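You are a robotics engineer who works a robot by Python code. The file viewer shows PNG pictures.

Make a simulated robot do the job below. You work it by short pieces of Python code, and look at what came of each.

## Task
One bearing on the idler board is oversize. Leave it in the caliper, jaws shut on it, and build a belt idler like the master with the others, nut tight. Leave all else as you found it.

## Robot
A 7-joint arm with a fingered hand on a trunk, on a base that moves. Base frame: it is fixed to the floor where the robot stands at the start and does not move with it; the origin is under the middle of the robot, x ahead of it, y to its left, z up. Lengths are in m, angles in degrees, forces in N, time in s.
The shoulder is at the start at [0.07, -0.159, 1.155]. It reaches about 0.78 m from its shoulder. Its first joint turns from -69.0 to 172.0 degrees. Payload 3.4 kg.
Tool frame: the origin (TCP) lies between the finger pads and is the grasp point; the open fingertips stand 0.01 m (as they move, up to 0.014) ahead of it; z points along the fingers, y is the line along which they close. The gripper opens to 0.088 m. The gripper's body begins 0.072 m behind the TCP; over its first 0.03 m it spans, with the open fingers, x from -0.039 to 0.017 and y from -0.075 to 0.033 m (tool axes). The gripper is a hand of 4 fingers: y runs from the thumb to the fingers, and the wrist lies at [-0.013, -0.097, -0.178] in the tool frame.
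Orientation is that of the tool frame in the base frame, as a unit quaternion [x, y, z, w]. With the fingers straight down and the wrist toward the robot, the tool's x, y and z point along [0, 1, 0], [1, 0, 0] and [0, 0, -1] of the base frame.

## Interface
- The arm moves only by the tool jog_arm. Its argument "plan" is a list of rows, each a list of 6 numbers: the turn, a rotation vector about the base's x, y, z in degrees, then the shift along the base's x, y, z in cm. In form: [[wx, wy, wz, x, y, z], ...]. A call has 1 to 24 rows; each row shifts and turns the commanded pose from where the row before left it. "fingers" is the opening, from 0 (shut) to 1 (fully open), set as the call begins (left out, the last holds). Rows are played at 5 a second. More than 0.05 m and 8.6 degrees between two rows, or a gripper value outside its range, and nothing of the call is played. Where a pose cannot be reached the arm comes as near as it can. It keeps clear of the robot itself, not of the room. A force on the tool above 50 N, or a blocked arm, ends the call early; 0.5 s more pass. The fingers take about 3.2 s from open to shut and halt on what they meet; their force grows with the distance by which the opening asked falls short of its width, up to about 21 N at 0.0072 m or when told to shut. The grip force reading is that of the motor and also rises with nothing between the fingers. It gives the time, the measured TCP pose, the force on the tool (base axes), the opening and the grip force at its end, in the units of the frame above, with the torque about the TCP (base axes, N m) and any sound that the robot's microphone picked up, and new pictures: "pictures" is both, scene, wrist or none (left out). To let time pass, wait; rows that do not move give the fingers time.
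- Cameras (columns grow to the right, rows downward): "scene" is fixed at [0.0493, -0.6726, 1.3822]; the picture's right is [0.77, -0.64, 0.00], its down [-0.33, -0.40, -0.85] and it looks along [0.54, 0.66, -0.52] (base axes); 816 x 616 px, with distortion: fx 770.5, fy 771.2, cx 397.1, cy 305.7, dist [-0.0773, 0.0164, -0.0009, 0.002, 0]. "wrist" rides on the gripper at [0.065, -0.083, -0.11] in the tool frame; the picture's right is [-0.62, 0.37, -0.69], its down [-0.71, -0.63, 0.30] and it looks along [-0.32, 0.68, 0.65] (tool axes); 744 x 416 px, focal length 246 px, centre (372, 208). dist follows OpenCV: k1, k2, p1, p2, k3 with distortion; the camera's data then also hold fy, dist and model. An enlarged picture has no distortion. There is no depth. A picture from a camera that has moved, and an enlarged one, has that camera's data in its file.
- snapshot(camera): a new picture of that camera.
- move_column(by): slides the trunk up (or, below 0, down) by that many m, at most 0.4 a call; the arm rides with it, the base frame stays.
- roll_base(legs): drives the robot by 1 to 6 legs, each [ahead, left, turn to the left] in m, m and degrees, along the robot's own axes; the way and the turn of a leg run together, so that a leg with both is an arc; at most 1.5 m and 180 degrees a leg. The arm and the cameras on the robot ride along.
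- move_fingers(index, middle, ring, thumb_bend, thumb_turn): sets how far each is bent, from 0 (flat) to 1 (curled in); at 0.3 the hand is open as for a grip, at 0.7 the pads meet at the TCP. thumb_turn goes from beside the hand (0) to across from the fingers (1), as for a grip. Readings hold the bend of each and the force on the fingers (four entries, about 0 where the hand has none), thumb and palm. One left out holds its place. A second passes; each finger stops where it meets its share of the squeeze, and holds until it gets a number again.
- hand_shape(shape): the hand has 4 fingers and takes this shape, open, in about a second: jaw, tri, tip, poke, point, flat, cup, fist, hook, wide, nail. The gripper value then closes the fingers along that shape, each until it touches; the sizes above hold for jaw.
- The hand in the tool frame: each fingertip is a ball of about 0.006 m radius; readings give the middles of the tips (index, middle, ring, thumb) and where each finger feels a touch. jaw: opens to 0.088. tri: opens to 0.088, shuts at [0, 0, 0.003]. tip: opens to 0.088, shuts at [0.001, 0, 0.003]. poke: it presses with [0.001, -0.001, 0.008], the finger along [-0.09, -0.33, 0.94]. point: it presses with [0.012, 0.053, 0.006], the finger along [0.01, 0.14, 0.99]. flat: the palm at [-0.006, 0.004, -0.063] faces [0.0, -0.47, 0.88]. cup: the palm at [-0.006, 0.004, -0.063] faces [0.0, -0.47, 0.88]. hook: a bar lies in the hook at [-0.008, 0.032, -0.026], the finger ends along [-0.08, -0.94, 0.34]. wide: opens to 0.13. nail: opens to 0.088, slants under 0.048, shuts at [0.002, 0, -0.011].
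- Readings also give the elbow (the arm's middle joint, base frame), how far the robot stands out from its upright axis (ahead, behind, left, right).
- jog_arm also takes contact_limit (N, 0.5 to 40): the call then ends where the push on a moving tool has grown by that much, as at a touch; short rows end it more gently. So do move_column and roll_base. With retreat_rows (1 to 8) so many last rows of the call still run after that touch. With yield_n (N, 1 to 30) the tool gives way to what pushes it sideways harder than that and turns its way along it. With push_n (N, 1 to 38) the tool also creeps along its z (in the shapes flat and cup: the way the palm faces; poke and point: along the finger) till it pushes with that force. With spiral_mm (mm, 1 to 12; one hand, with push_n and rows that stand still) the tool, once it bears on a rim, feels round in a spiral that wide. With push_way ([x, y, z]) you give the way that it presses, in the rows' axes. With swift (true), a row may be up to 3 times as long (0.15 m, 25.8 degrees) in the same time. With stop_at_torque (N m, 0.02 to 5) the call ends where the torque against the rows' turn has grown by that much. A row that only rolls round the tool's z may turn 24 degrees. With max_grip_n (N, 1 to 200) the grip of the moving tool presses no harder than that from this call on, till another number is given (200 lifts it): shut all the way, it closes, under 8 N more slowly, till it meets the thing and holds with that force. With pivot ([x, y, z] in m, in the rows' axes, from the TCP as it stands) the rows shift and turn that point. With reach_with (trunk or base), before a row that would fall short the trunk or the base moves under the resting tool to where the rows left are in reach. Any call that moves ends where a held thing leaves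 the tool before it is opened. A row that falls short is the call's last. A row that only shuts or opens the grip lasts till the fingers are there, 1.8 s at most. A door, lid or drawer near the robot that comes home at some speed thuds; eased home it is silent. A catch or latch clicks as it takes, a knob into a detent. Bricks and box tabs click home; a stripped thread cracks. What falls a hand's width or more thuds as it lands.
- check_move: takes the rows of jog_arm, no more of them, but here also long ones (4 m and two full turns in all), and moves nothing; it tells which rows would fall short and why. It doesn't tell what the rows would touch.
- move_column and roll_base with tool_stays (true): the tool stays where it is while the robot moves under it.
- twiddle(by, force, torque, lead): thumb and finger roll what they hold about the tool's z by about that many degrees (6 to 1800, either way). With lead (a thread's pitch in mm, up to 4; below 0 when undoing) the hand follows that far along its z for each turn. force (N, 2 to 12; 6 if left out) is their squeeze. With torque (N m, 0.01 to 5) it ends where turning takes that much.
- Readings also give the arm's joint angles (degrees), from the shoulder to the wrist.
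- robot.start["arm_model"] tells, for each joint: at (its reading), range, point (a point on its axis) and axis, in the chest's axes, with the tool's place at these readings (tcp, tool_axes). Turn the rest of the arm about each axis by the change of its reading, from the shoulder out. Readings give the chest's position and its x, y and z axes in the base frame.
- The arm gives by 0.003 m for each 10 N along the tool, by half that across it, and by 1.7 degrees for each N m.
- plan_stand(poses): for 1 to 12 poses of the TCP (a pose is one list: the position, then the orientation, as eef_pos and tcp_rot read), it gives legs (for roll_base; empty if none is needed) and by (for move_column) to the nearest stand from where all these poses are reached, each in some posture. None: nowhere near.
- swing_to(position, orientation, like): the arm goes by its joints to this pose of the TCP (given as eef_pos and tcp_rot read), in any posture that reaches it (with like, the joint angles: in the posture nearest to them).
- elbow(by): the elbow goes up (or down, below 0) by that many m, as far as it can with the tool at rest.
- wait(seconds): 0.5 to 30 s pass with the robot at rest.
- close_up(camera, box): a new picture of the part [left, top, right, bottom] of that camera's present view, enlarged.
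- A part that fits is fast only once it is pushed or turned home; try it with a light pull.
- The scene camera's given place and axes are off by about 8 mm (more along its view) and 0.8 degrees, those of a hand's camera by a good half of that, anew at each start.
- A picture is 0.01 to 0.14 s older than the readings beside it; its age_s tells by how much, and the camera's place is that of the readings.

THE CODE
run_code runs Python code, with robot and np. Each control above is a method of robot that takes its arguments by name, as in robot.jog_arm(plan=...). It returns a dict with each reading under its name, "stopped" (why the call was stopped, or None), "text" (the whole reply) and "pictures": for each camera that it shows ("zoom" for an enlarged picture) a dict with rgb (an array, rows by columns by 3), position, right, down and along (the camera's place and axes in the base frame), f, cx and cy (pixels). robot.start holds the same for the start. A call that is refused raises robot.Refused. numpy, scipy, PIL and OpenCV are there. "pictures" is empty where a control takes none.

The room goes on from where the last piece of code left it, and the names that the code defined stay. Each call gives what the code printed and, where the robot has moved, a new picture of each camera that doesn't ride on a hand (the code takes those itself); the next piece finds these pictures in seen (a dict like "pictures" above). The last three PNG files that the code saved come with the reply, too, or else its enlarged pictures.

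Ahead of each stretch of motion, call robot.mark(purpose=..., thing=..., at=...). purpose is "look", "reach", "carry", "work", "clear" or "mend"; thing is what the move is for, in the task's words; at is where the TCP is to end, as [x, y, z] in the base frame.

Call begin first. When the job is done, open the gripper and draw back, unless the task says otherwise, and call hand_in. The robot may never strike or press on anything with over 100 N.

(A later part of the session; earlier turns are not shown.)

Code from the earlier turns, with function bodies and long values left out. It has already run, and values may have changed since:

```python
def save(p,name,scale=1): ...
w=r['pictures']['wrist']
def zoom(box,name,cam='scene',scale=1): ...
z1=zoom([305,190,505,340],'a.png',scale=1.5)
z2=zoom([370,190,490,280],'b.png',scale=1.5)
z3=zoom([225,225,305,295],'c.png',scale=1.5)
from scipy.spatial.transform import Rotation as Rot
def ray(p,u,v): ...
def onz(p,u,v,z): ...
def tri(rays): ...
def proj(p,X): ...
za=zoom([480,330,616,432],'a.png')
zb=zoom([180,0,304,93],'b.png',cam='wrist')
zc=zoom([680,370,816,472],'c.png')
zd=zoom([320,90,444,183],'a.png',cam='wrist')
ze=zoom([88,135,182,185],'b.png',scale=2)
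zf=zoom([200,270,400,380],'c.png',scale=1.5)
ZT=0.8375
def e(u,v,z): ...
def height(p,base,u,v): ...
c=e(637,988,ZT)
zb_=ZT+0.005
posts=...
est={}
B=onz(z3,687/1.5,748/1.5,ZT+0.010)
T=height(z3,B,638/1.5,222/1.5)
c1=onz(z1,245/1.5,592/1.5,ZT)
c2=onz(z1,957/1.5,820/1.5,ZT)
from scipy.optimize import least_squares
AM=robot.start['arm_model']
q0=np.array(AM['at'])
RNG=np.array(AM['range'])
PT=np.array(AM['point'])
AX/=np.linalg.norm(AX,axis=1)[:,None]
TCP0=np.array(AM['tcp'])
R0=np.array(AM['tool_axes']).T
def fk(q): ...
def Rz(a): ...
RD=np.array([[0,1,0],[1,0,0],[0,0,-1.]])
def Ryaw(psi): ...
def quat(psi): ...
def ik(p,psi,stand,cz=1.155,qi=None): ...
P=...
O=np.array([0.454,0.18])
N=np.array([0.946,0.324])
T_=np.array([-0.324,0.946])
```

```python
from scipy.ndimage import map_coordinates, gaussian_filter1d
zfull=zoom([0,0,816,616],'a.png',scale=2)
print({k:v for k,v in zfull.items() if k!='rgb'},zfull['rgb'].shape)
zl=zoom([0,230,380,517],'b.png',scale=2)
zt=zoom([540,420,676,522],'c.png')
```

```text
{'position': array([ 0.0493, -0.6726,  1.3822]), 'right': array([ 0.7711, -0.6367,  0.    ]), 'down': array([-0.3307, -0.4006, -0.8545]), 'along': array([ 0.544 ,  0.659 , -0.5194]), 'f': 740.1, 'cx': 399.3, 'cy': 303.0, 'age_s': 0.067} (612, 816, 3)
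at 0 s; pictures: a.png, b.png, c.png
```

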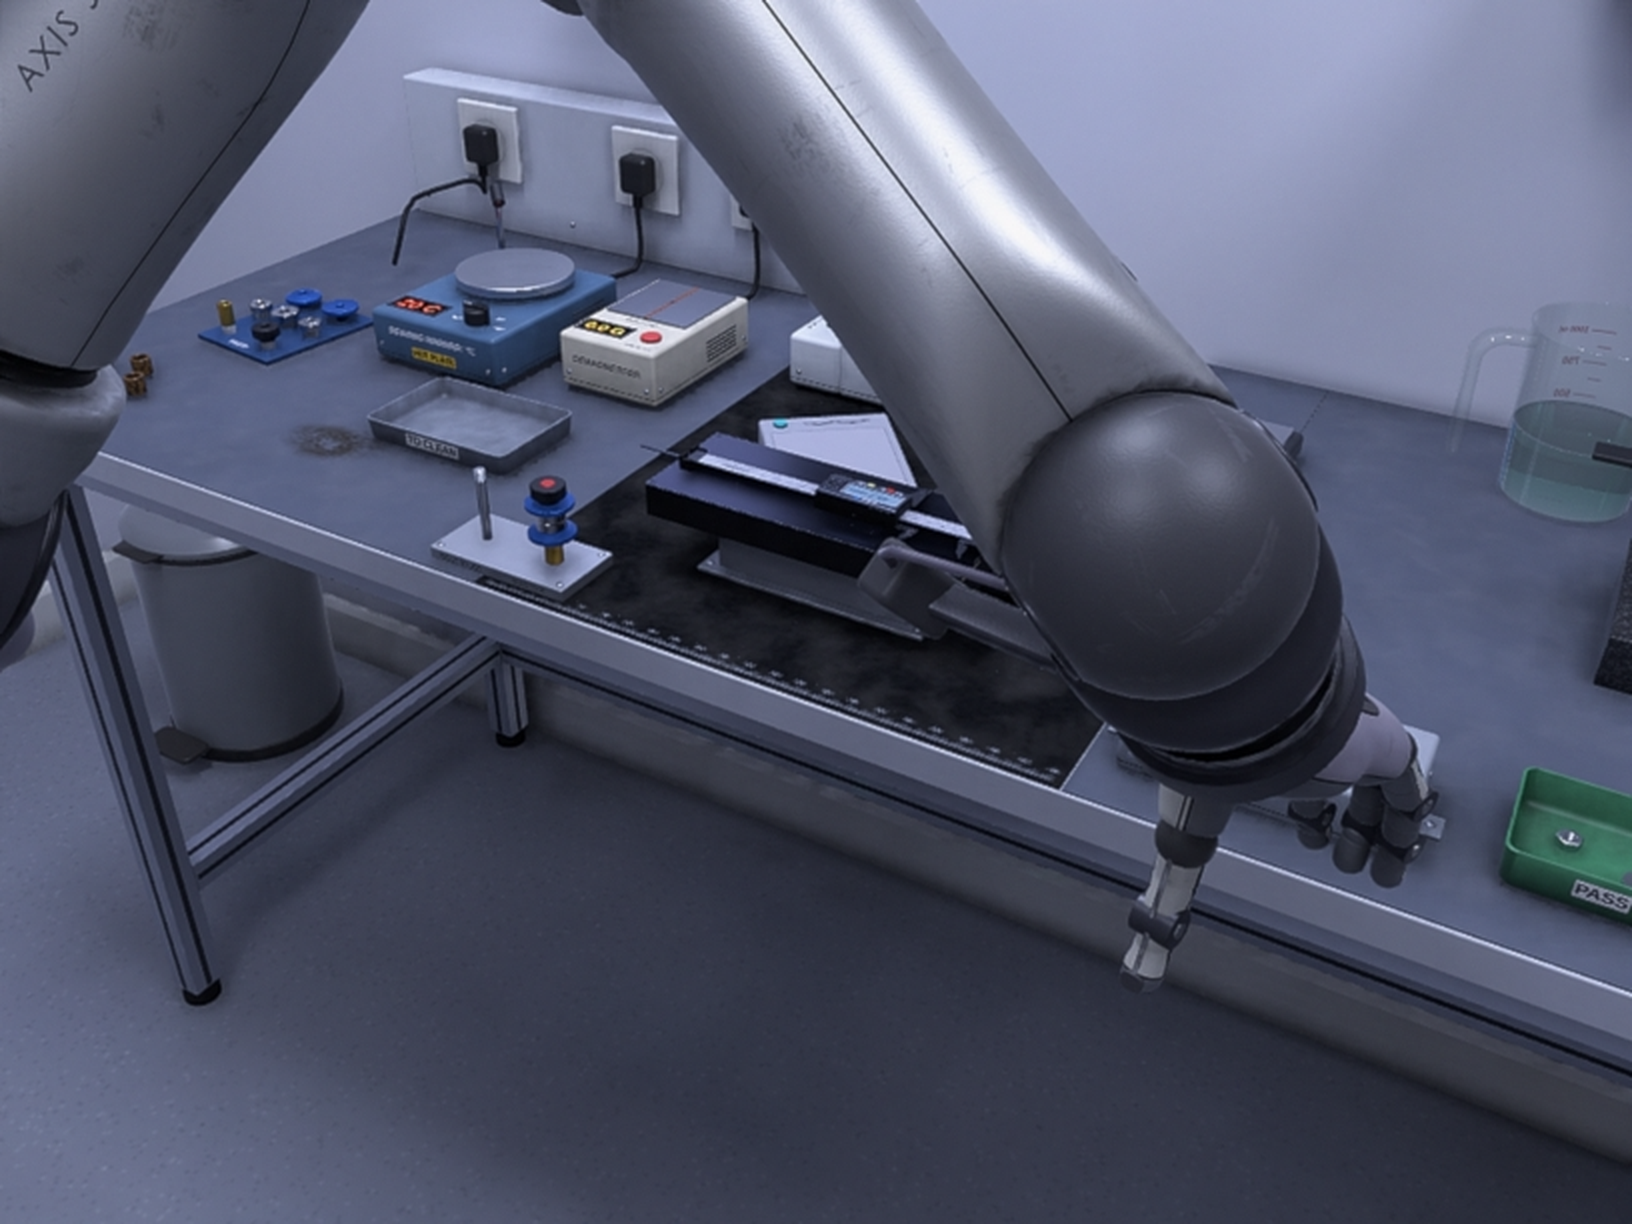

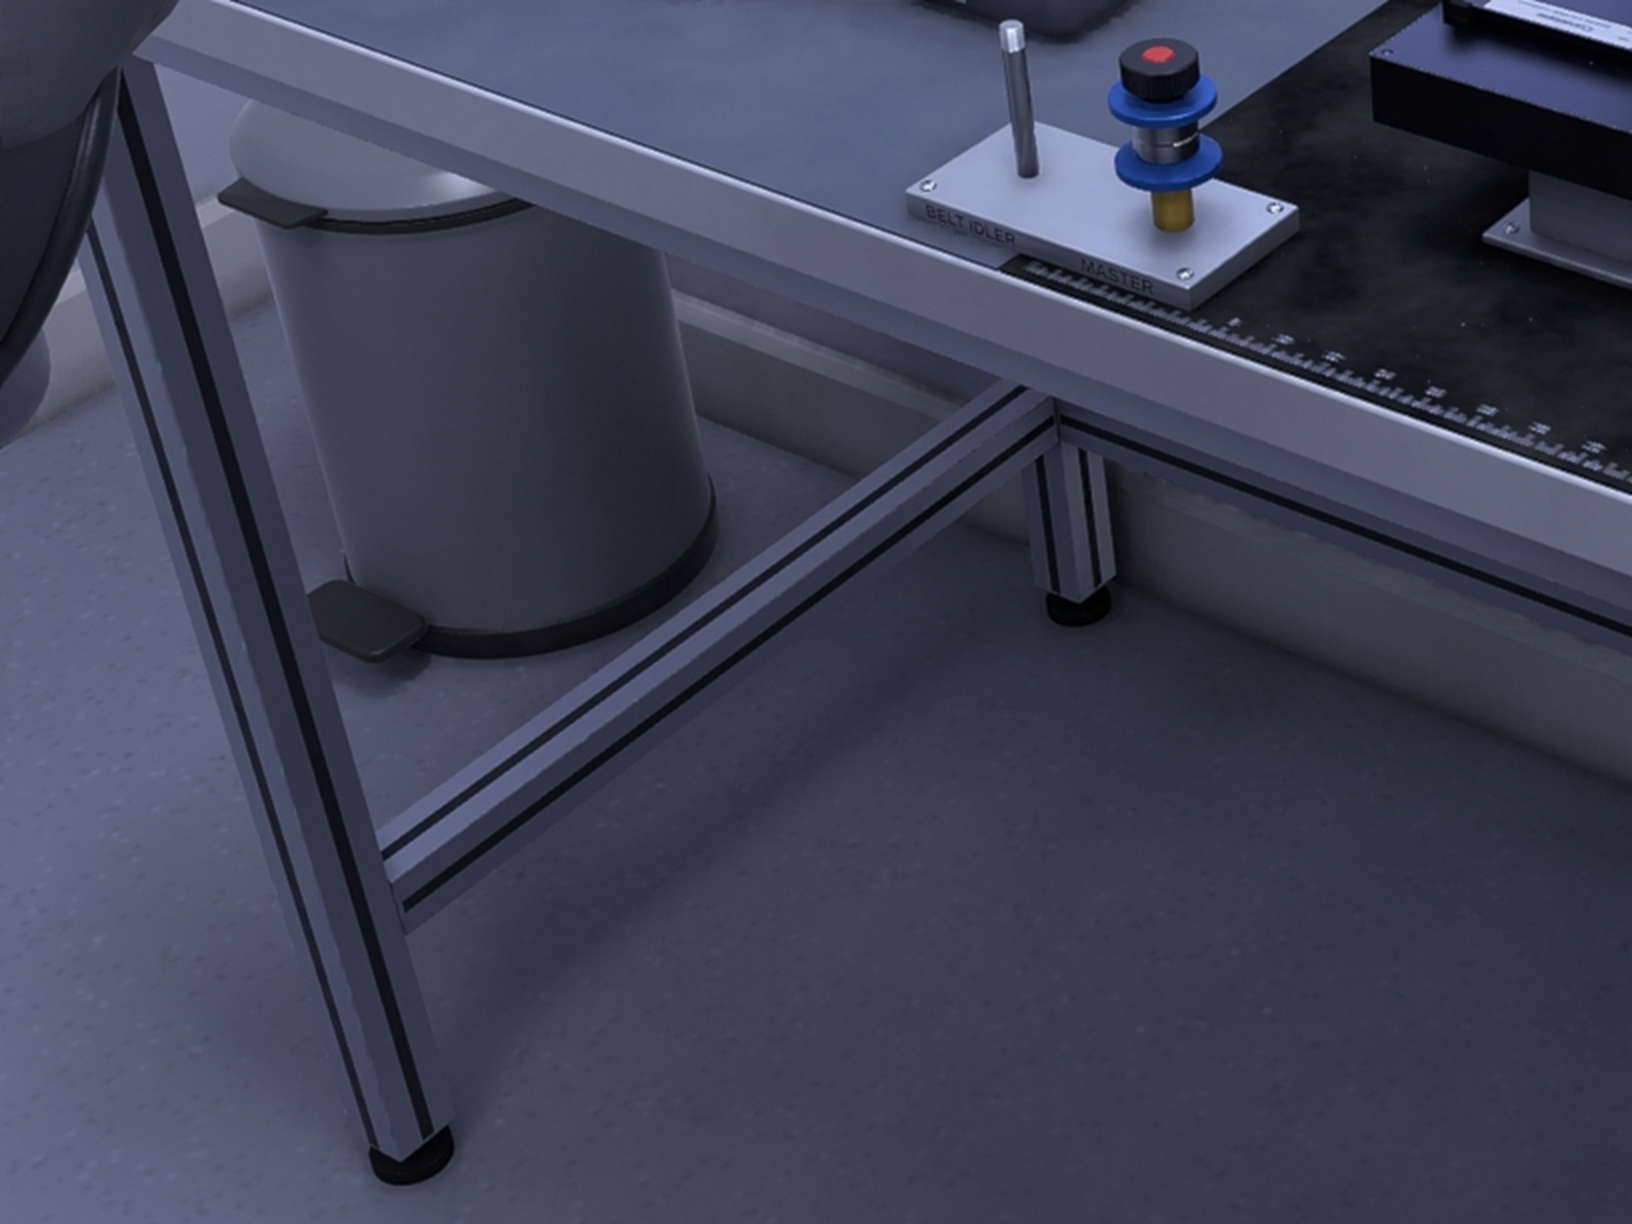

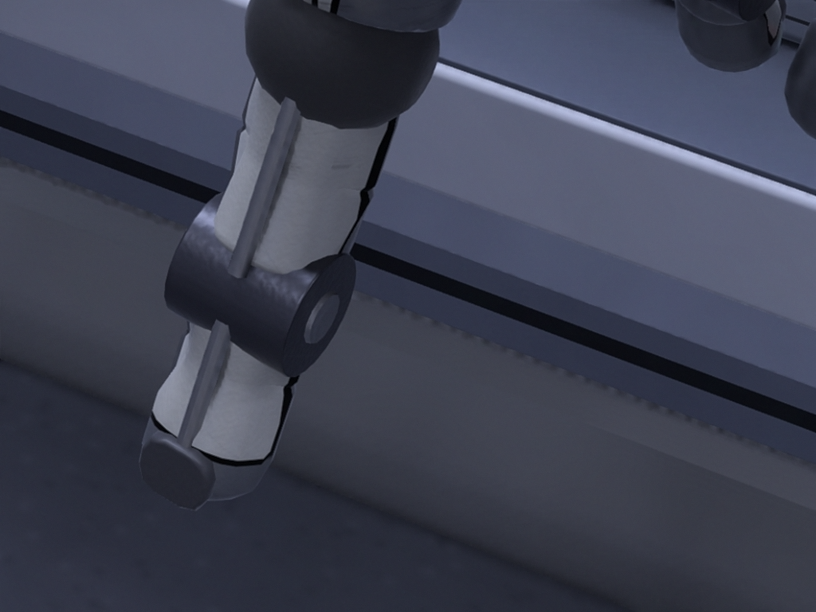

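```python
def gray(p): return np.asarray(p['rgb']).astype(float).mean(2)
def trace(p,a,b,kind='dark',w=4,n=40):
    g=gray(p);a=np.array(a,float);b=np.array(b,float);d=(b-a)/np.linalg.norm(b-a);nn=np.array([-d[1],d[0]])
    s=np.arange(-w,w+.01,0.1);out=[]
    for t in np.linspace(0,1,n):
        c=a+(b-a)*t
        prof=np.mean([map_coordinates(g,[(c+k*d)[1]+s*nn[1],(c+k*d)[0]+s*nn[0]],order=1,mode='nearest') for k in (-2,-1,0,1,2)],0)
        if kind=='dark': i=np.argmin(gaussian_filter1d(prof,15,mode='nearest'))
        else: i=np.argmax(np.abs(gaussian_filter1d(prof,8,order=1,mode='nearest')))
        out.append(c+s[i]*nn+0.5)
    return out
def rays_of(p,segs,kind,w=4):
    return np.array([ray(p,*x)[1] for a,b in segs for x in trace(p,np.array(a)/2,np.array(b)/2,kind,w)])
L=[('z',rays_of(zl,[((130,110),(425,1130))],'dark',7)),
('z',rays_of(zl,[((105,270),(380,1130))],'dark',4)),
('n',rays_of(zl,[((415,902),(1045,426))],'dark',5)),
('t',np.r_[rays_of(zl,[((1075,424),(1620,623))],'dark',5),rays_of(zfull,[((1200,910),(1620,1066))],'dark')]),
('t',rays_of(zfull,[((110,456),(460,578)),((1230,850),(1620,985))],'dark',3)),
('n',rays_of(zfull,[((155,311),(390,218))],'edge')),
('t',rays_of(zfull,[((1220,367),(1440,415))],'edge')),
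('n',rays_of(zfull,[((585,505),(640,468)),((700,428),(785,372))],'edge'))]
def res(x):
    R=Rot.from_rotvec([x[0],x[1],0]).as_matrix();a=x[2];D={'z':np.array([0,0,1.]),'n':np.array([np.cos(a),np.sin(a),0]),'t':np.array([-np.sin(a),np.cos(a),0])}
    o=[]
    for k,r_ in L:
        r_=r_@R.T;m=np.cross(D[k],r_);m/=np.linalg.norm(m,axis=1)[:,None];m=m.mean(0);m/=np.linalg.norm(m);o.append(r_@m*740)
    return o
s=least_squares(lambda x:np.concatenate(res(x)),[0,0,0.33],loss='soft_l1',f_scale=0.3)
print(np.degrees(s.x),[round(float(np.std(o)),2) for o in res(s.x)])
Rc=Rot.from_rotvec([s.x[0],s.x[1],0]).as_matrix(); tilt0=s.x.copy()
def fix(p,R,t=np.zeros(3)):
    q=dict(p)
    for k in('right','down','along'): q[k]=R@np.array(p[k])
    q['position']=np.array(p['position'])+t
    return q
for z in (0.83,0.84,0.85,0.86):
    a=onz(fix(za,Rc),279,392,z); b=onz(fix(zf,Rc),221/1.5,268/1.5,z); print(z,a,b,np.linalg.norm(a-b))
st=robot.start;Rt=Rot.from_quat(st['tcp_rot']).as_matrix()
for ft in st['fingertips']:
    X=np.array(st['eef_pos'])+Rt@np.array(ft); print(proj(fix(zfull,Rc),X)*2,proj(zfull,X)*2,proj(fix(zt,Rc),X),proj(w,X)*2)
print(tri([ray(fix(za,Rc),316,425),ray(zb,235,283)]))
print(tri([ray(fix(zc,Rc),663,318),ray(zd,281,172)]))
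print(onz(fix(zl,Rc),411/2,1160/2,0),onz(fix(zl,Rc),1078/2,610/2,0))
```

```text
[-1.5217  0.6648 20.2242] [0.07, 0.24, 0.02, 0.04, 0.18, 0.04, 0.04, 0.05]
0.83 [ 0.5912 -0.2516  0.83  ] [0.4448 0.1432 0.83  ] 0.4210123739114583
0.84 [ 0.5813 -0.2592  0.84  ] [0.4376 0.1284 0.84  ] 0.41338810057007
0.85 [ 0.5715 -0.2668  0.85  ] [0.4305 0.1136 0.85  ] 0.4057638272286818
0.86 [ 0.5617 -0.2744  0.86  ] [0.4233 0.0989 0.86  ] 0.3981395538872935
[1241.7027  814.5984] [1251.8678  854.0705] [510.6298 -35.8621] [764.592  404.6167]
[1276.5127  835.3988] [1287.2508  874.8697] [616.452  27.371] [786.5588 429.9875]
[1308.4024  850.7155] [1319.6334  890.1603] [713.3964  73.9339] [810.8853 453.4419]
[1072.067   947.9301] [1082.7827  990.0507] [ -5.0619 369.4657] [639.3432 673.4533]
(array([ 0.7285, -0.1459,  0.674 ]), [np.float64(0.010810777456632848), np.float64(0.010810777456632623)])
(array([ 0.8867, -0.4392,  0.75  ]), [np.float64(8.915132722513906e-05), np.float64(8.915132722500343e-05)])
[0.2974 0.7529 0.    ] [0.8441 0.9547 0.    ]
at 0 s; pictures: none, as the robot has not moved
```

```python
wt=zoom([270,315,394,384],'a.png',cam='wrist',scale=1.5)
wf=zoom([350,180,474,249],'b.png',cam='wrist',scale=1.5)
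zg=zoom([620,370,756,472],'c.png',scale=1.5)
```

```text
at 0 s; pictures: a.png, b.png, c.png
```

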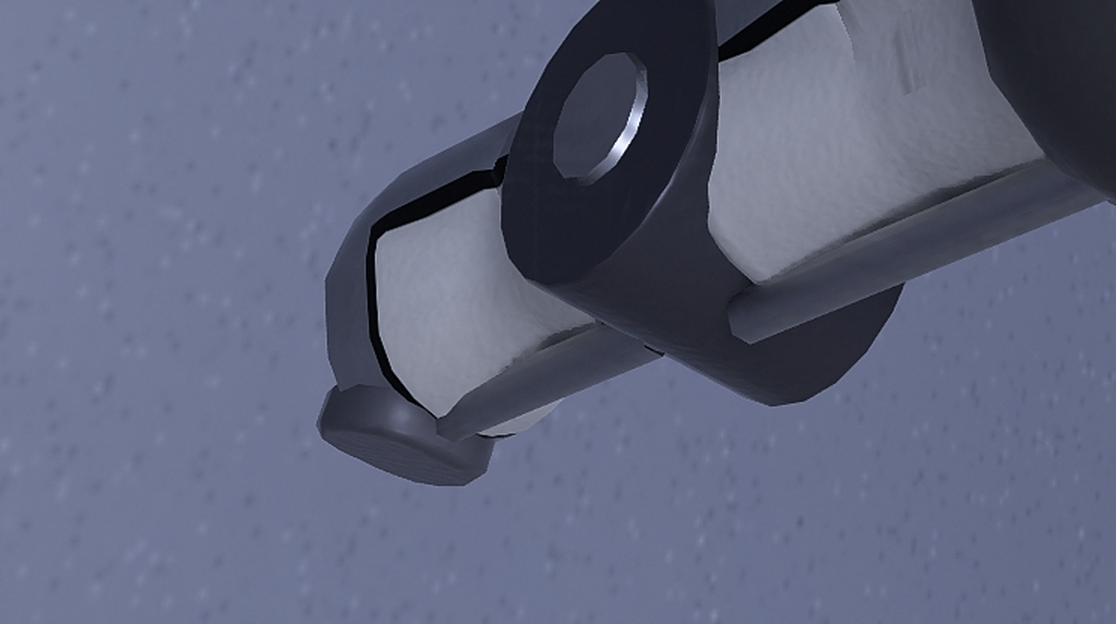

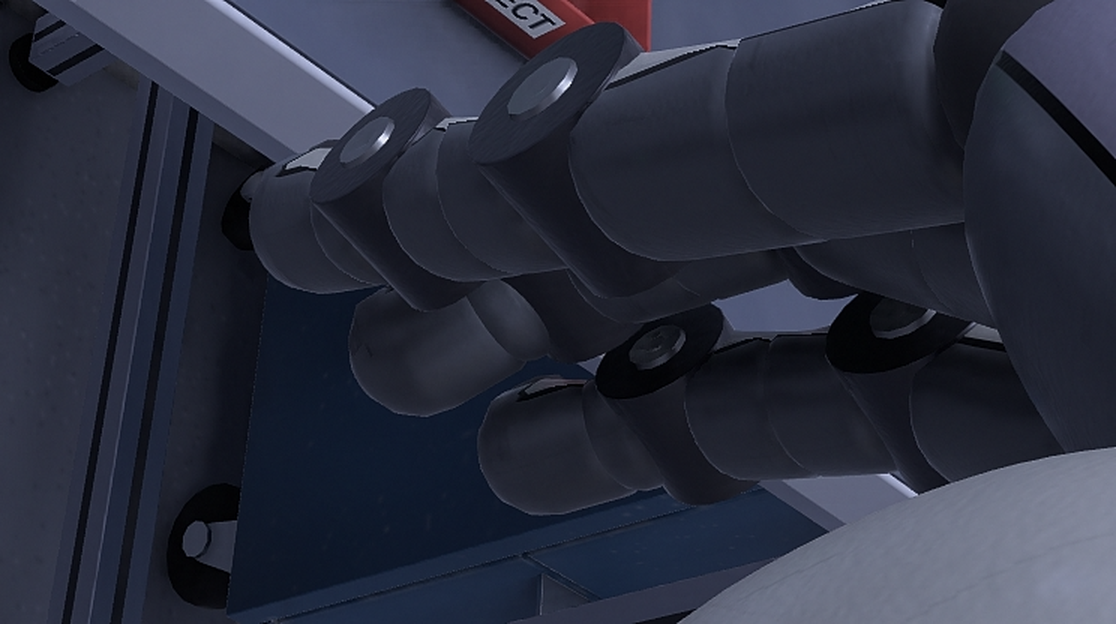

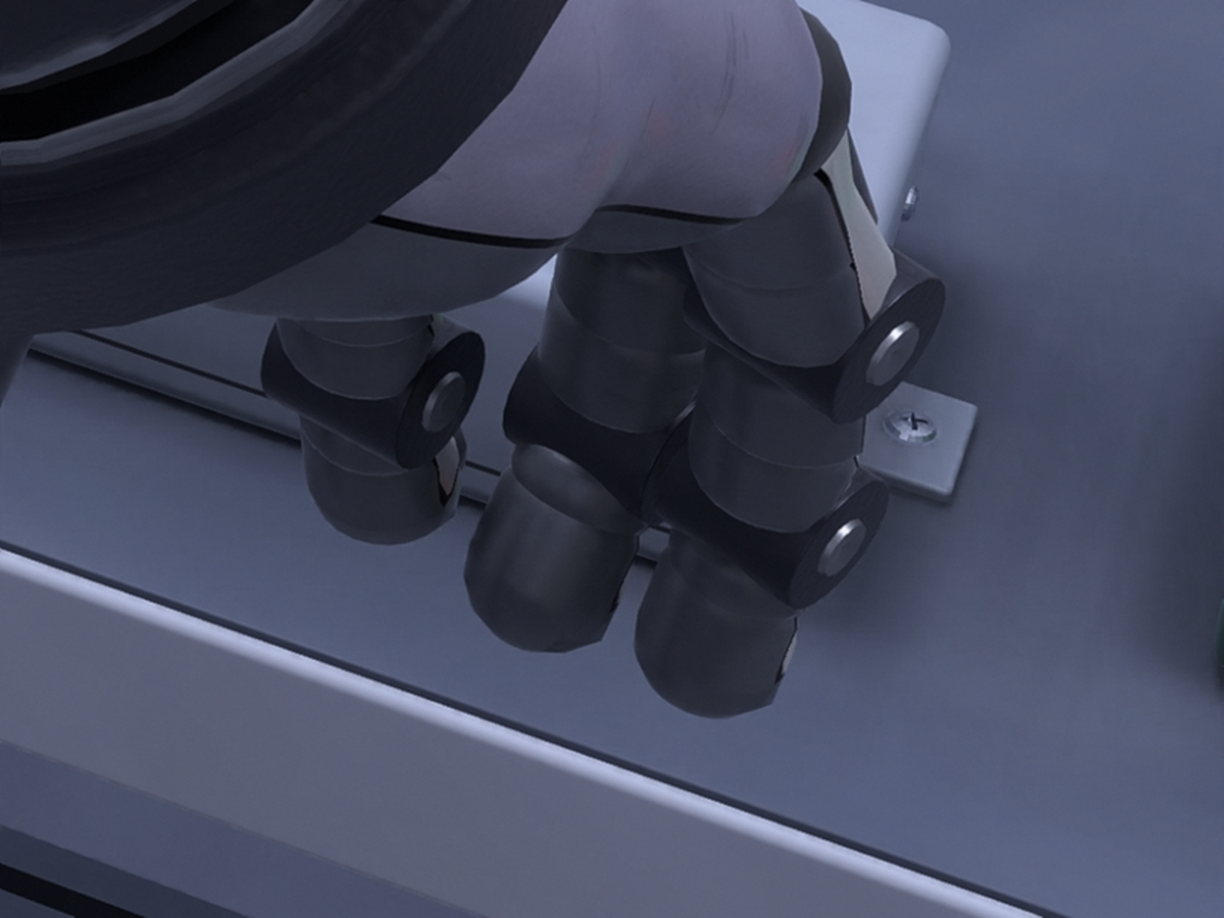

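```python
def pose_of(r): return np.array(r['eef_pos']),Rot.from_quat(r['tcp_rot']).as_matrix()
P0,Rt0=pose_of(robot.start)
def camR(p): return np.array([p['right'],p['down'],p['along']]).T
print('cam in tool',Rt0.T@(w['position']-P0)); print((Rt0.T@camR(w)).T)
def fixS(p,x): return fix(p,Rot.from_rotvec(x[:3]).as_matrix(),x[3:6])
def fixW(p,x):
    C=camR(p); return fix(p,Rot.from_rotvec(C@x[:3]).as_matrix(),C@x[3:6])
tips=[P0+Rt0@np.array(f) for f in robot.start['fingertips']]
tw=[(wf,318/1.5,226/1.5),(wf,416/1.5,349/1.5),(wf,543/1.5,450/1.5),(wt,437/1.5,318/1.5)]
ts=[(zg,384/1.5,467/1.5),(zg,543/1.5,574/1.5),(zg,714/1.5,638/1.5),(zt,209,436)]
pairs=[((za,316,425),(zb,235,283)),((za,531,315),(zb,383,262)),((za,279,392),(zb,209,250)),((zc,663,318),(zd,281,172))]
def off(X,r_): o,d=r_; v=X-o; return v-d*(v@d)
def f(x):
    xs,xw=x[:6],x[6:12];o=[]
    for X,a,b in zip(tips,tw,ts):
        o+=list(off(X,ray(fixW(a[0],xw),*a[1:]))/0.0007)+list(off(X,ray(fixS(b[0],xs),*b[1:]))/0.001)
    for a,b in pairs:
        r1,r2=ray(fixS(a[0],xs),*a[1:]),ray(fixW(b[0],xw),*b[1:]);X,_=tri([r1,r2]);o+=list(off(X,r1)/0.0005)
    up=Rot.from_rotvec(xs[:3]).as_matrix()@Rc.T@[0,0,1];o+=list(up[:2]/0.001)
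    o+=list(xs[:3]/0.02)+list(xs[3:]/0.01)+list(xw[:3]/0.009)+list(xw[3:]/0.005)
    return np.array(o)
s=least_squares(f,np.zeros(12));XS,XW=s.x[:6].copy(),s.x[6:].copy()
print(np.degrees(XS[:3]),XS[3:],np.degrees(XW[:3]),XW[3:]);print(s.fun.round(1))
for a,b in pairs: print(tri([ray(fixS(a[0],XS),*a[1:]),ray(fixW(b[0],XW),*b[1:])]))
```

```text
cam in tool [ 0.0663 -0.0827 -0.1121]
[[-0.6184  0.3712 -0.6927]
 [-0.7171 -0.627   0.3043]
 [-0.3215  0.6848  0.654 ]]
[-1.5178  0.6522  0.9375] [-0.0035  0.0186 -0.0047] [ 0.1557 -0.196  -0.2503] [-0.0013 -0.0016  0.0077]
[ 0.  -0.1  0.1 -0.1 -0.  -0.1  0.5  0.   0.6  0.4 -0.1  0.5 -0.7  0.1
 -1.  -0.6  0.6 -0.4  0.4 -0.1  0.2  0.2 -0.3 -0.   0.1 -0.1  0.1  0.2
 -0.   0.2 -0.1  0.1 -0.1 -0.1 -0.  -0.2 -0.  -0.2 -1.3  0.6  0.8 -0.4
  1.9 -0.5  0.3 -0.4 -0.5 -0.3 -0.3  1.5]
(array([ 0.6077, -0.2125,  0.7958]), [np.float64(7.451744169412278e-05), np.float64(7.45174416944105e-05)])
(array([ 0.6526, -0.2264,  0.8101]), [np.float64(0.00015800125010487283), np.float64(0.00015800125010506373)])
(array([ 0.6093, -0.2009,  0.7956]), [np.float64(9.273424237379467e-05), np.float64(9.273424237387593e-05)])
(array([ 0.8007, -0.4301,  0.8049]), [np.float64(0.00010160639487231668), np.float64(0.00010160639487202549)])
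at 0 s; pictures: none, as the robot has not moved
```

```python
ZT=0.799
F=lambda p:fixS(p,XS)
a=onz(F(za),279,392,ZT); b=onz(F(zf),221/1.5,268/1.5,ZT); print(a,b,np.linalg.norm(a-b))
zE=F(ze)
def e(u,v,z): return onz(zE,u/2,v/2,z)
print('board corners',e(45,755,ZT),e(637,988,ZT),e(1560,632,ZT))
for k,(b,t,wd) in posts.items():
    B=e(*b,ZT+0.005); T=height(zE,B,t[0]/2,t[1]/2)
    o,d1=ray(zE,t[0]/2-wd/4,t[1]/2);o,d2=ray(zE,t[0]/2+wd/4,t[1]/2)
    ang=np.arctan2(d1[1],d1[0])-np.arctan2(d2[1],d2[0])
    print(k,T,'dia',round(ang*np.linalg.norm((T-o)[:2]),4)); est[k]=T
B=onz(F(z3),228/1.5,593/1.5,ZT+0.010); T=height(F(z3),B,174/1.5,129/1.5); print('stud',B,T)
B=onz(F(z3),687/1.5,748/1.5,ZT+0.010); T=height(F(z3),B,638/1.5,222/1.5); print('master',B,T)
c1=onz(F(z1),245/1.5,592/1.5,ZT); c2=onz(F(z1),957/1.5,820/1.5,ZT); print('cal foot',c1,c2,np.linalg.norm(c1-c2))
for z in (0.87,0.88,0.89,0.9):
    a=onz(F(z2),105/1.5,512/1.5,z); b=onz(F(z2),1135/1.5,808/1.5,z); print(z,a,b,np.linalg.norm(a-b),onz(F(z2),988/1.5,563/1.5,z))
print('edge',onz(F(zfull),55,228,ZT),onz(F(zfull),810,492.5,ZT))
print('legs',onz(F(zl),411/2,1160/2,0),onz(F(zl),1078/2,610/2,0))
for nm,b,t in [('warmer near',(500,388),(497,338)),('warmer left',(380,356),(374,312)),('demag',(655,406),(654,356)),('tray',(505,475),(503,458)),('fittings',(138,394),(135,374))]:
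    B=onz(F(zfull),b[0]/2,b[1]/2,ZT);print(nm,height(F(zfull),B,t[0]/2,t[1]/2))
```

```text
[ 0.6062 -0.2035  0.799 ] [0.4461 0.2076 0.799 ] 0.4411629301001461
board corners [0.4426 0.7878 0.799 ] [0.4705 0.684  0.799 ] [0.5946 0.7173 0.799 ]
spacer [0.4704 0.7761 0.8337] dia 0.0139
nut [0.4859 0.7153 0.8258] dia 0.0252
b1 [0.5113 0.7937 0.8186] dia 0.022
big [0.5213 0.7561 0.8195] dia 0.0259
b2 [0.531  0.7177 0.8185] dia 0.0218
f1 [0.5567 0.7953 0.8186] dia 0.0357
f2 [0.572  0.7392 0.8181] dia 0.036
stud [0.4708 0.2505 0.809 ] [0.4711 0.2503 0.8672]
master [0.494  0.1901 0.809 ] [0.4941 0.19   0.8738]
cal foot [0.5796 0.1279 0.799 ] [ 0.6472 -0.0456  0.799 ] 0.18618159401554515
0.87 [0.6251 0.1033 0.87  ] [ 0.6807 -0.042   0.87  ] 0.15556250825382892 [0.711  0.0182 0.87  ]
0.88 [0.6137 0.0883 0.88  ] [ 0.6682 -0.0541  0.88  ] 0.1524969813812742 [0.6979 0.005  0.88  ]
0.89 [0.6023 0.0734 0.89  ] [ 0.6557 -0.0661  0.89  ] 0.14943145450871953 [ 0.6848 -0.0083  0.89  ]
0.9 [0.5909 0.0585 0.9   ] [ 0.6432 -0.0782  0.9   ] 0.14636592763616477 [ 0.6716 -0.0215  0.9   ]
edge [0.2933 0.5838 0.799 ] [ 0.7178 -0.5021  0.799 ]
legs [0.2698 0.771  0.    ] [0.8114 0.9811 0.    ]
warmer near [0.6233 0.5034 0.8483]
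warmer left [0.5666 0.6403 0.8439]
demag [0.7144 0.3836 0.8477]
tray [0.54   0.3493 0.8148]
fittings [0.3546 0.6943 0.8185]
at 0 s; pictures: none, as the robot has not moved
```

```python
N=np.array([np.cos(np.radians(21.35)),np.sin(np.radians(21.35))]);T_=np.array([-N[1],N[0]]);n0=0.4856
P={'big':([0.521,0.756,0.82],40),'f1':([0.557,0.795,0.815],50),'f1hi':([0.557,0.795,0.9],50),'stud':([0.471,0.25,0.83],10),'studhi':([0.471,0.25,0.91],10),'cal':([0.70,-0.025,0.885],0),'cal2':([0.70,-0.025,0.885],15)}
print(robot.plan_stand(poses=[list(p)+quat(a) for p,a in P.values()])['text'])
for sx,sy,h in [(0.17,0.29,21),(0.17,0.29,35),(0.17,0.29,45),(0.19,0.30,35),(0.19,0.30,45),(0.15,0.29,40)]:
    xy=np.array([sx,sy])-(Rz(h)@[0.07,-0.159,0])[:2]; st=[xy[0],xy[1],h]; print('stand',np.array(st),'edge dist',n0-xy@N,'leg',np.linalg.norm(xy-[0.27,0.771]))
    for k,(p,a) in P.items(): print('  ',k,*ik(p,a,st))
```

```text
legs: None
by: None
stand [ 0.0477  0.4134 21.    ] edge dist 0.29071526293783717 leg 0.4211200893008109
   big [  87.   -2.   61.   66. -120.  -43.   73.] 0.0 [0.42 0.42 1.13]
   f1 [  78.  -12.   70.   35. -102.  -36.   32.] 0.0 [0.38 0.46 1.09]
   f1hi [ 90.  -7.  70.  49. -99. -43.  37.] 0.0 [0.4  0.45 1.15]
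   stud [127.  18. -28. 136. -29.  52.  10.] 0.0 [0.41 0.28 1.29]
   studhi [142.   3. -38. 144. -43.  46.  28.] 0.56 [0.36 0.33 1.36]
   cal [ 93.  40. -58.  43. -79.  54. 105.] 0.0 [0.43 0.18 1.15]
   cal2 [ 83.  50. -57.  21. -78.  63. 103.] 0.01 [0.4  0.13 1.12]
stand [ 0.0215  0.3801 35.    ] edge dist 0.32723316368179856 leg 0.46322633574693595
   big [  94.    7.   48.   66. -112.  -36.   78.] 0.0 [0.41 0.44 1.16]
   f1 [ 82.  -0.  61.  35. -90. -33.  32.] 0.0 [0.38 0.47 1.1 ]
   f1hi [ 94.   5.  60.  49. -89. -39.  37.] 0.0 [0.4  0.45 1.16]
   stud [123.  19. -39. 136. -31.  58.  23.] 0.0 [0.42 0.33 1.28]
   studhi [135.   5. -51. 144. -46.  53.  38.] 0.36 [0.37 0.37 1.34]
   cal [ 93.  53. -60.  43. -78.  54. 105.] 0.0 [0.43 0.18 1.15]
   cal2 [ 79.  64. -54.  21. -76.  63. 104.] 0.01 [0.4  0.13 1.12]
stand [ 0.0081  0.3529 45.    ] edge dist 0.34959137000511753 leg 0.4933420944808117
   big [  98.   12.   37.   66. -105.  -30.   82.] 0.0 [0.39 0.46 1.17]
   f1 [  86.  -19.  -44.   35. -113.   26.  155.] 0.0 [0.31 0.53 1.11]
   f1hi [ 97.  13.  51.  49. -81. -35.  36.] 0.0 [0.39 0.46 1.17]
   stud [119.  22. -45. 136. -31.  61.  30.] 0.0 [0.42 0.37 1.26]
   studhi [129.   8. -59. 144. -46.  59.  45.] 0.28 [0.37 0.4  1.32]
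   cal [ 93.  63. -62.  43. -77.  55. 105.] 0.0 [0.43 0.18 1.15]
   cal2 [ 73.  73. -49.  21. -75.  64. 104.] 0.01 [0.4  0.13 1.12]
stand [ 0.0415  0.3901 35.    ] edge dist 0.3049650446941941 leg 0.4442059913601782
   big [  96.    9.   48.   74. -118.  -38.   86.] 0.0 [0.43 0.44 1.17]
   f1 [ 87.   4.  55.  49. -98. -31.  48.] 0.0 [0.41 0.47 1.12]
   f1hi [ 98.   8.  56.  60. -94. -37.  47.] 0.0 [0.43 0.45 1.18]
   stud [122.  21. -41. 139. -32.  62.  21.] 0.0 [0.44 0.33 1.27]
   studhi [132.   6. -55. 144. -49.  58.  39.] 13.08 [0.4  0.38 1.33]
   cal [ 97.  53. -61.  49. -77.  55.  99.] 0.0 [0.45 0.19 1.16]
   cal2 [ 90.  61. -56.  34. -80.  64.  94.] 0.0 [0.43 0.16 1.14]
stand [ 0.0281  0.3629 45.    ] edge dist 0.32732325101751314 leg 0.47439221551534483
   big [ 100.   14.   38.   73. -113.  -33.   90.] 0.0 [0.42 0.46 1.18]
   f1 [ 90.  11.  45.  49. -89. -27.  48.] 0.0 [0.41 0.47 1.14]
   f1hi [102.  15.  46.  60. -86. -33.  47.] 0.0 [0.42 0.46 1.19]
   stud [119.  25. -46. 139. -32.  65.  27.] 0.0 [0.44 0.36 1.26]
   studhi [131.  13. -62. 144. -49.  59.  41.] 13.02 [0.4  0.39 1.32]
   cal [ 97.  62. -65.  50. -75.  56. 100.] 0.0 [0.45 0.19 1.16]
   cal2 [ 89.  71. -56.  34. -79.  64.  95.] 0.0 [0.43 0.16 1.14]
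stand [-0.0058  0.3668 40.    ] edge dist 0.3574856127237223 leg 0.48933936438399894
   big [  95.   10.   42.   61. -103.  -31.   73.] 0.0 [0.38 0.45 1.16]
   f1 [ 76.  -4.  60.  12. -69. -34.   9.] 0.32 [0.32 0.5  1.08]
   f1hi [ 93.   8.  58.  40. -80. -38.  27.] 0.0 [0.37 0.46 1.15]
   stud [121.  20. -42. 133. -32.  56.  30.] 0.0 [0.4  0.36 1.27]
   studhi [132.   6. -55. 140. -47.  53.  45.] 0.0 [0.35 0.39 1.33]
   cal [ 83.  62. -58.  28. -77.  54. 116.] 0.0 [0.4  0.16 1.13]
   cal2 [ 69.  71. -45.  11. -78.  61. 110.] 11.49 [0.37 0.12 1.11]
at 0 s; pictures: scene
```

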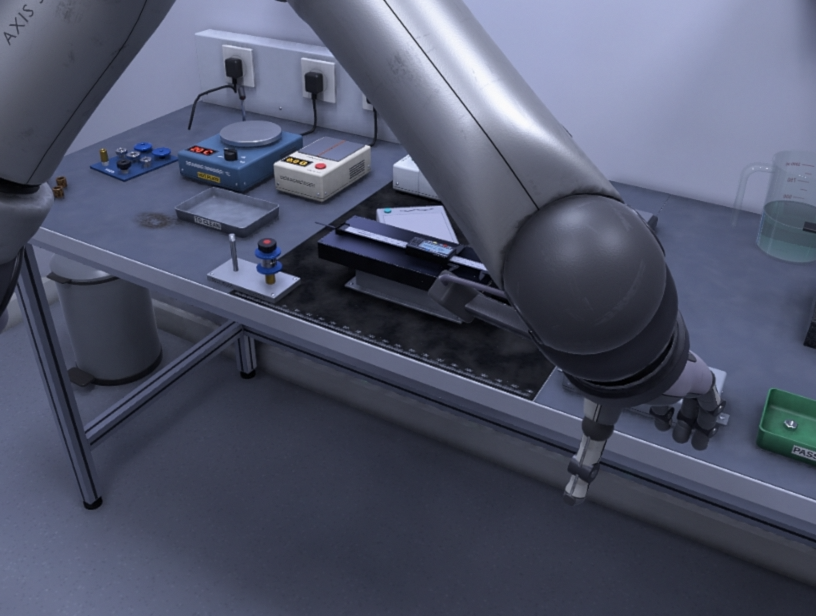

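```python
def rows_between(p0,R0_,p1,R1):
    return list(np.degrees(Rot.from_matrix(R1@R0_.T).as_rotvec()))+list((np.array(p1)-p0)*100)
def test_stand(st,seq):
    p,R=P0,Rt0;rows=[]
    for X,a in seq:
        Xc=Rz(-st[2])@(np.array(X)-[st[0],st[1],0]);Rn=Ryaw(a-st[2]);rows.append([float(v) for v in rows_between(p,R,Xc,Rn)]);p,R=Xc,Rn
    return robot.check_move(plan=rows)['text']
seqA=[([0.521,0.756,0.92],40),([0.521,0.756,0.82],40),([0.521,0.756,0.92],40),([0.70,-0.025,0.95],10),([0.70,-0.025,0.885],10)]
seqB=[([0.557,0.795,0.9],45),([0.557,0.795,0.815],45),([0.557,0.795,0.9],45),([0.471,0.25,0.90],25),([0.471,0.25,0.83],25)]
for st in [(0.0215,0.38,35),(0.04,0.38,35),(0.05,0.37,35),(-0.03,0.52,35),(0,0.55,21)]:
    print(st,'\n A',test_stand(st,seqA),'\n B',test_stand(st,seqB))
for ks in [('big','cal'),('big','cal2'),('f1','f1hi','stud','studhi'),('big','cal','f1'),('big','cal','f1','stud')]:
    print(ks,robot.plan_stand(poses=[list(P[k][0])+quat(P[k][1]) for k in ks])['text'])
```

```text
(0.0215, 0.38, 35) 
 A every row is in reach
fingertips at the last pose, as now bent (base frame): [[0.369, -0.736, 0.885], [0.365, -0.749, 0.884], [0.359, -0.762, 0.887], [0.278, -0.699, 0.886]] 
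 B would fall short: row 1, 2, 3, 4, 5 (row 1: the arm would meet the robot's body; short by 0.119 m and 2.0 degrees; another posture of the arm reaches the last pose; with reach_with the robot looks for a place from which the rows are in reach)
fingertips at the last pose, as now bent (base frame): [[0.342, -0.367, 0.83], [0.341, -0.381, 0.829], [0.338, -0.394, 0.832], [0.244, -0.355, 0.831]]
(0.04, 0.38, 35) 
 A every row is in reach
fingertips at the last pose, as now bent (base frame): [[0.354, -0.725, 0.885], [0.349, -0.738, 0.884], [0.344, -0.751, 0.887], [0.262, -0.688, 0.886]] 
 B would fall short: row 1, 2, 3, 4, 5 (row 1: the arm would meet the robot's body; short by 0.121 m and 2.0 degrees; another posture of the arm reaches the last pose; with reach_with the robot looks for a place from which the rows are in reach)
fingertips at the last pose, as now bent (base frame): [[0.327, -0.356, 0.83], [0.326, -0.37, 0.829], [0.323, -0.384, 0.832], [0.229, -0.344, 0.831]]
(0.05, 0.37, 35) 
 A every row is in reach
fingertips at the last pose, as now bent (base frame): [[0.352, -0.711, 0.885], [0.347, -0.724, 0.884], [0.341, -0.737, 0.887], [0.26, -0.674, 0.886]] 
 B would fall short: row 4, 5 (row 4: joint 4 at its end (1 is at the shoulder); short by 0.134 m and 5.0 degrees; another posture of the arm reaches the last pose; with reach_with the robot looks for a place from which the rows are in reach)
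fingertips at the last pose, as now bent (base frame): [[0.325, -0.342, 0.83], [0.323, -0.356, 0.829], [0.321, -0.37, 0.832], [0.226, -0.33, 0.831]]
(-0.03, 0.52, 35) 
 A would fall short: row 4, 5 (row 4: the arm is stretched; short by 0.148 m and 5.0 degrees; no clear posture reaches the last pose from here; it does with the base 0.0 m ahead and -0.2 to the left; with reach_with the robot looks for a place from which the rows are in reach)
fingertips at the last pose, as now bent (base frame): [[0.331, -0.88, 0.885], [0.326, -0.893, 0.884], [0.321, -0.906, 0.887], [0.239, -0.843, 0.886]] 
 B every row is in reach
fingertips at the last pose, as now bent (base frame): [[0.304, -0.511, 0.83], [0.303, -0.525, 0.829], [0.3, -0.539, 0.832], [0.206, -0.499, 0.831]]
(0, 0.55, 21) 
 A would fall short: row 2, 4, 5 (row 2: the arm would meet the robot's body; short by 0.077 m and 0.0 degrees; no clear posture reaches the last pose from here; it does with the base 0.0 m ahead and -0.2 to the left; with reach_with the robot looks for a place from which the rows are in reach)
fingertips at the last pose, as now bent (base frame): [[0.496, -0.791, 0.885], [0.494, -0.805, 0.884], [0.492, -0.819, 0.887], [0.398, -0.777, 0.886]] 
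 B would fall short: row 1, 4, 5 (row 1: the arm would meet the robot's body; short by 0.02 m and 1.0 degrees; another posture of the arm reaches the last pose; with reach_with the robot looks for a place from which the rows are in reach)
fingertips at the last pose, as now bent (base frame): [[0.38, -0.439, 0.83], [0.382, -0.453, 0.829], [0.383, -0.467, 0.832], [0.282, -0.451, 0.831]]
('big', 'cal') legs: [[0.225, 0.45, 0.0]]
by: 0.0
('big', 'cal2') legs: [[0.3, 0.375, 0.0], [0.0, 0.0, 15.0]]
by: -0.1
('f1', 'f1hi', 'stud', 'studhi') legs: [[0.075, 0.525, 0.0], [0.0, 0.0, 30.0]]
by: 0.0
('big', 'cal', 'f1') legs: [[0.3, 0.45, 0.0], [0.0, 0.0, 15.0]]
by: 0.0
('big', 'cal', 'f1', 'stud') legs: [[0.225, 0.45, 0.0], [0.0, 0.0, 60.0]]
by: 0.0
at 0 s; pictures: scene
```

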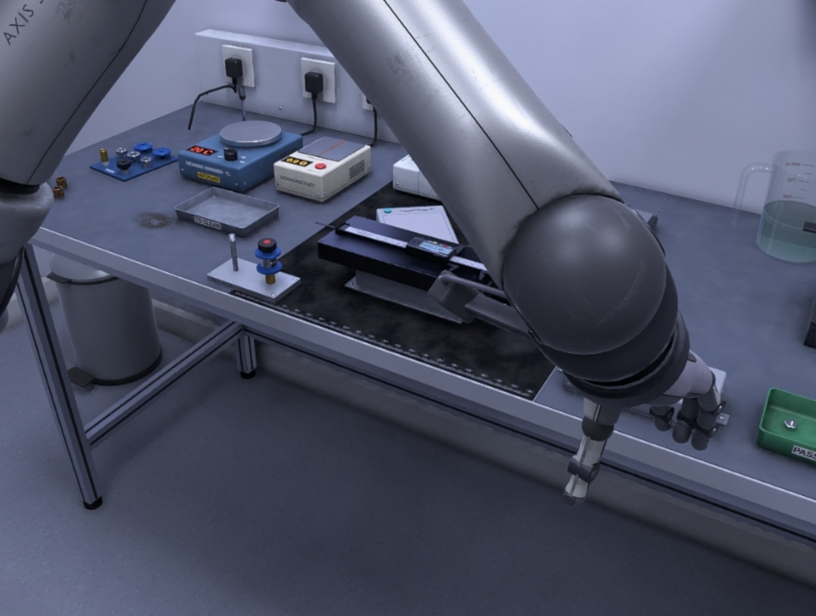

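```python
print(test_stand((0.04,0.36,40),seqA))
def brief(r):
    ks=['clock','eef_pos','tcp_rot','wrist_force','moment','finger_gap','grasp_force','finger forces','fingertips','joint angles','robot x, y, heading','chest position']
    print('stopped:',r['stopped']); 
    for k in ks: print(' ',k,r.get(k))
robot.mark(purpose='reach',thing='oversize bearing',at=[0.521,0.756,0.82])
r=robot.hand_shape(shape='tri'); print(r['text']); r_tri=r
zg2=zoom([620,370,756,472],'a.png',scale=1.5)
wf2=zoom([350,180,474,249],'b.png',cam='wrist',scale=1.5)
r=robot.roll_base(legs=[[0.164,0.331,40]]); print(r['text']); rA=r
w1=robot.snapshot(camera='wrist')['pictures']['wrist']; save(w1,'w.png',2)
```

```text
would fall short: row 4 (row 4: joint 1, 5 at its end (1 is at the shoulder); short by 0.307 m and 12.0 degrees; another posture of the arm reaches the last pose; with reach_with the robot looks for a place from which the rows are in reach)
fingertips at the last pose, as now bent (base frame): [[0.303, -0.738, 0.885], [0.296, -0.751, 0.884], [0.289, -0.763, 0.887], [0.214, -0.693, 0.886]]
clock: 0.9
eef_pos: [0.3924, -0.4627, 1.0255]
tcp_rot: [0.708, 0.706, 0.0, -0.003]
wrist_force: [0.3, 0.3, 0.3]
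moment: [0.0, 0.0, 0.03]
finger_gap: 0.0862
grasp_force: 0.2
shape: tri
bend: [0.31, 0.3, 0.93, 0.3, 0.97]
finger forces: [0.1, 0.0, 0.1, 0.0, 0.1, 0.0]
fingertips: [[0.0067, 0.0491, 0.0022], [-0.0071, 0.05, 0.0028], [-0.0204, -0.0056, -0.0423], [-0.0007, -0.0499, 0.0018]]
joint angles: [141.9, 9.4, -62.6, 105.9, -97.7, 57.8, 70.6]
elbow: [0.2509, -0.2305, 1.3611]
trunk travel left (down, up): [-0.778, 0.062]
robot x, y, heading: [0.0012, 0.0002, 0.0]
stands out: [0.456, 0.225, 0.221, 0.524]
chest position: [0.0006, -0.002, 1.1552]
chest axes: [[1.0, 0.0, -0.0004], [0.0, 1.0, 0.0015], [0.0004, -0.0015, 1.0]]
clock: 3.7
eef_pos: [0.6373, 0.2595, 1.0258]
tcp_rot: [0.423, 0.906, -0.001, -0.001]
wrist_force: [-1.5, -0.4, -0.4]
moment: [-0.04, 0.0, -0.01]
finger_gap: 0.0862
grasp_force: 0.0
shape: tri
bend: [0.31, 0.3, 0.95, 0.3, 0.97]
finger forces: [0.0, 0.0, 0.1, 0.0, 0.0, 0.0]
fingertips: [[0.0067, 0.0491, 0.0022], [-0.0071, 0.05, 0.0028], [-0.0214, -0.0059, -0.0466], [-0.0007, -0.0499, 0.0018]]
joint angles: [142.0, 9.3, -62.6, 105.9, -97.7, 57.7, 70.6]
elbow: [0.3767, 0.345, 1.3609]
trunk travel left (down, up): [-0.778, 0.062]
robot x, y, heading: [0.0435, 0.3589, 40.2]
stands out: [0.457, 0.247, 0.26, 0.523]
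chest position: [0.0405, 0.3601, 1.1552]
chest axes: [[0.7651, 0.6439, -0.0007], [-0.6439, 0.7651, 0.0008], [0.0011, -0.0002, 1.0]]
at 4 s; pictures: scene, a.png, b.png, w.png
```

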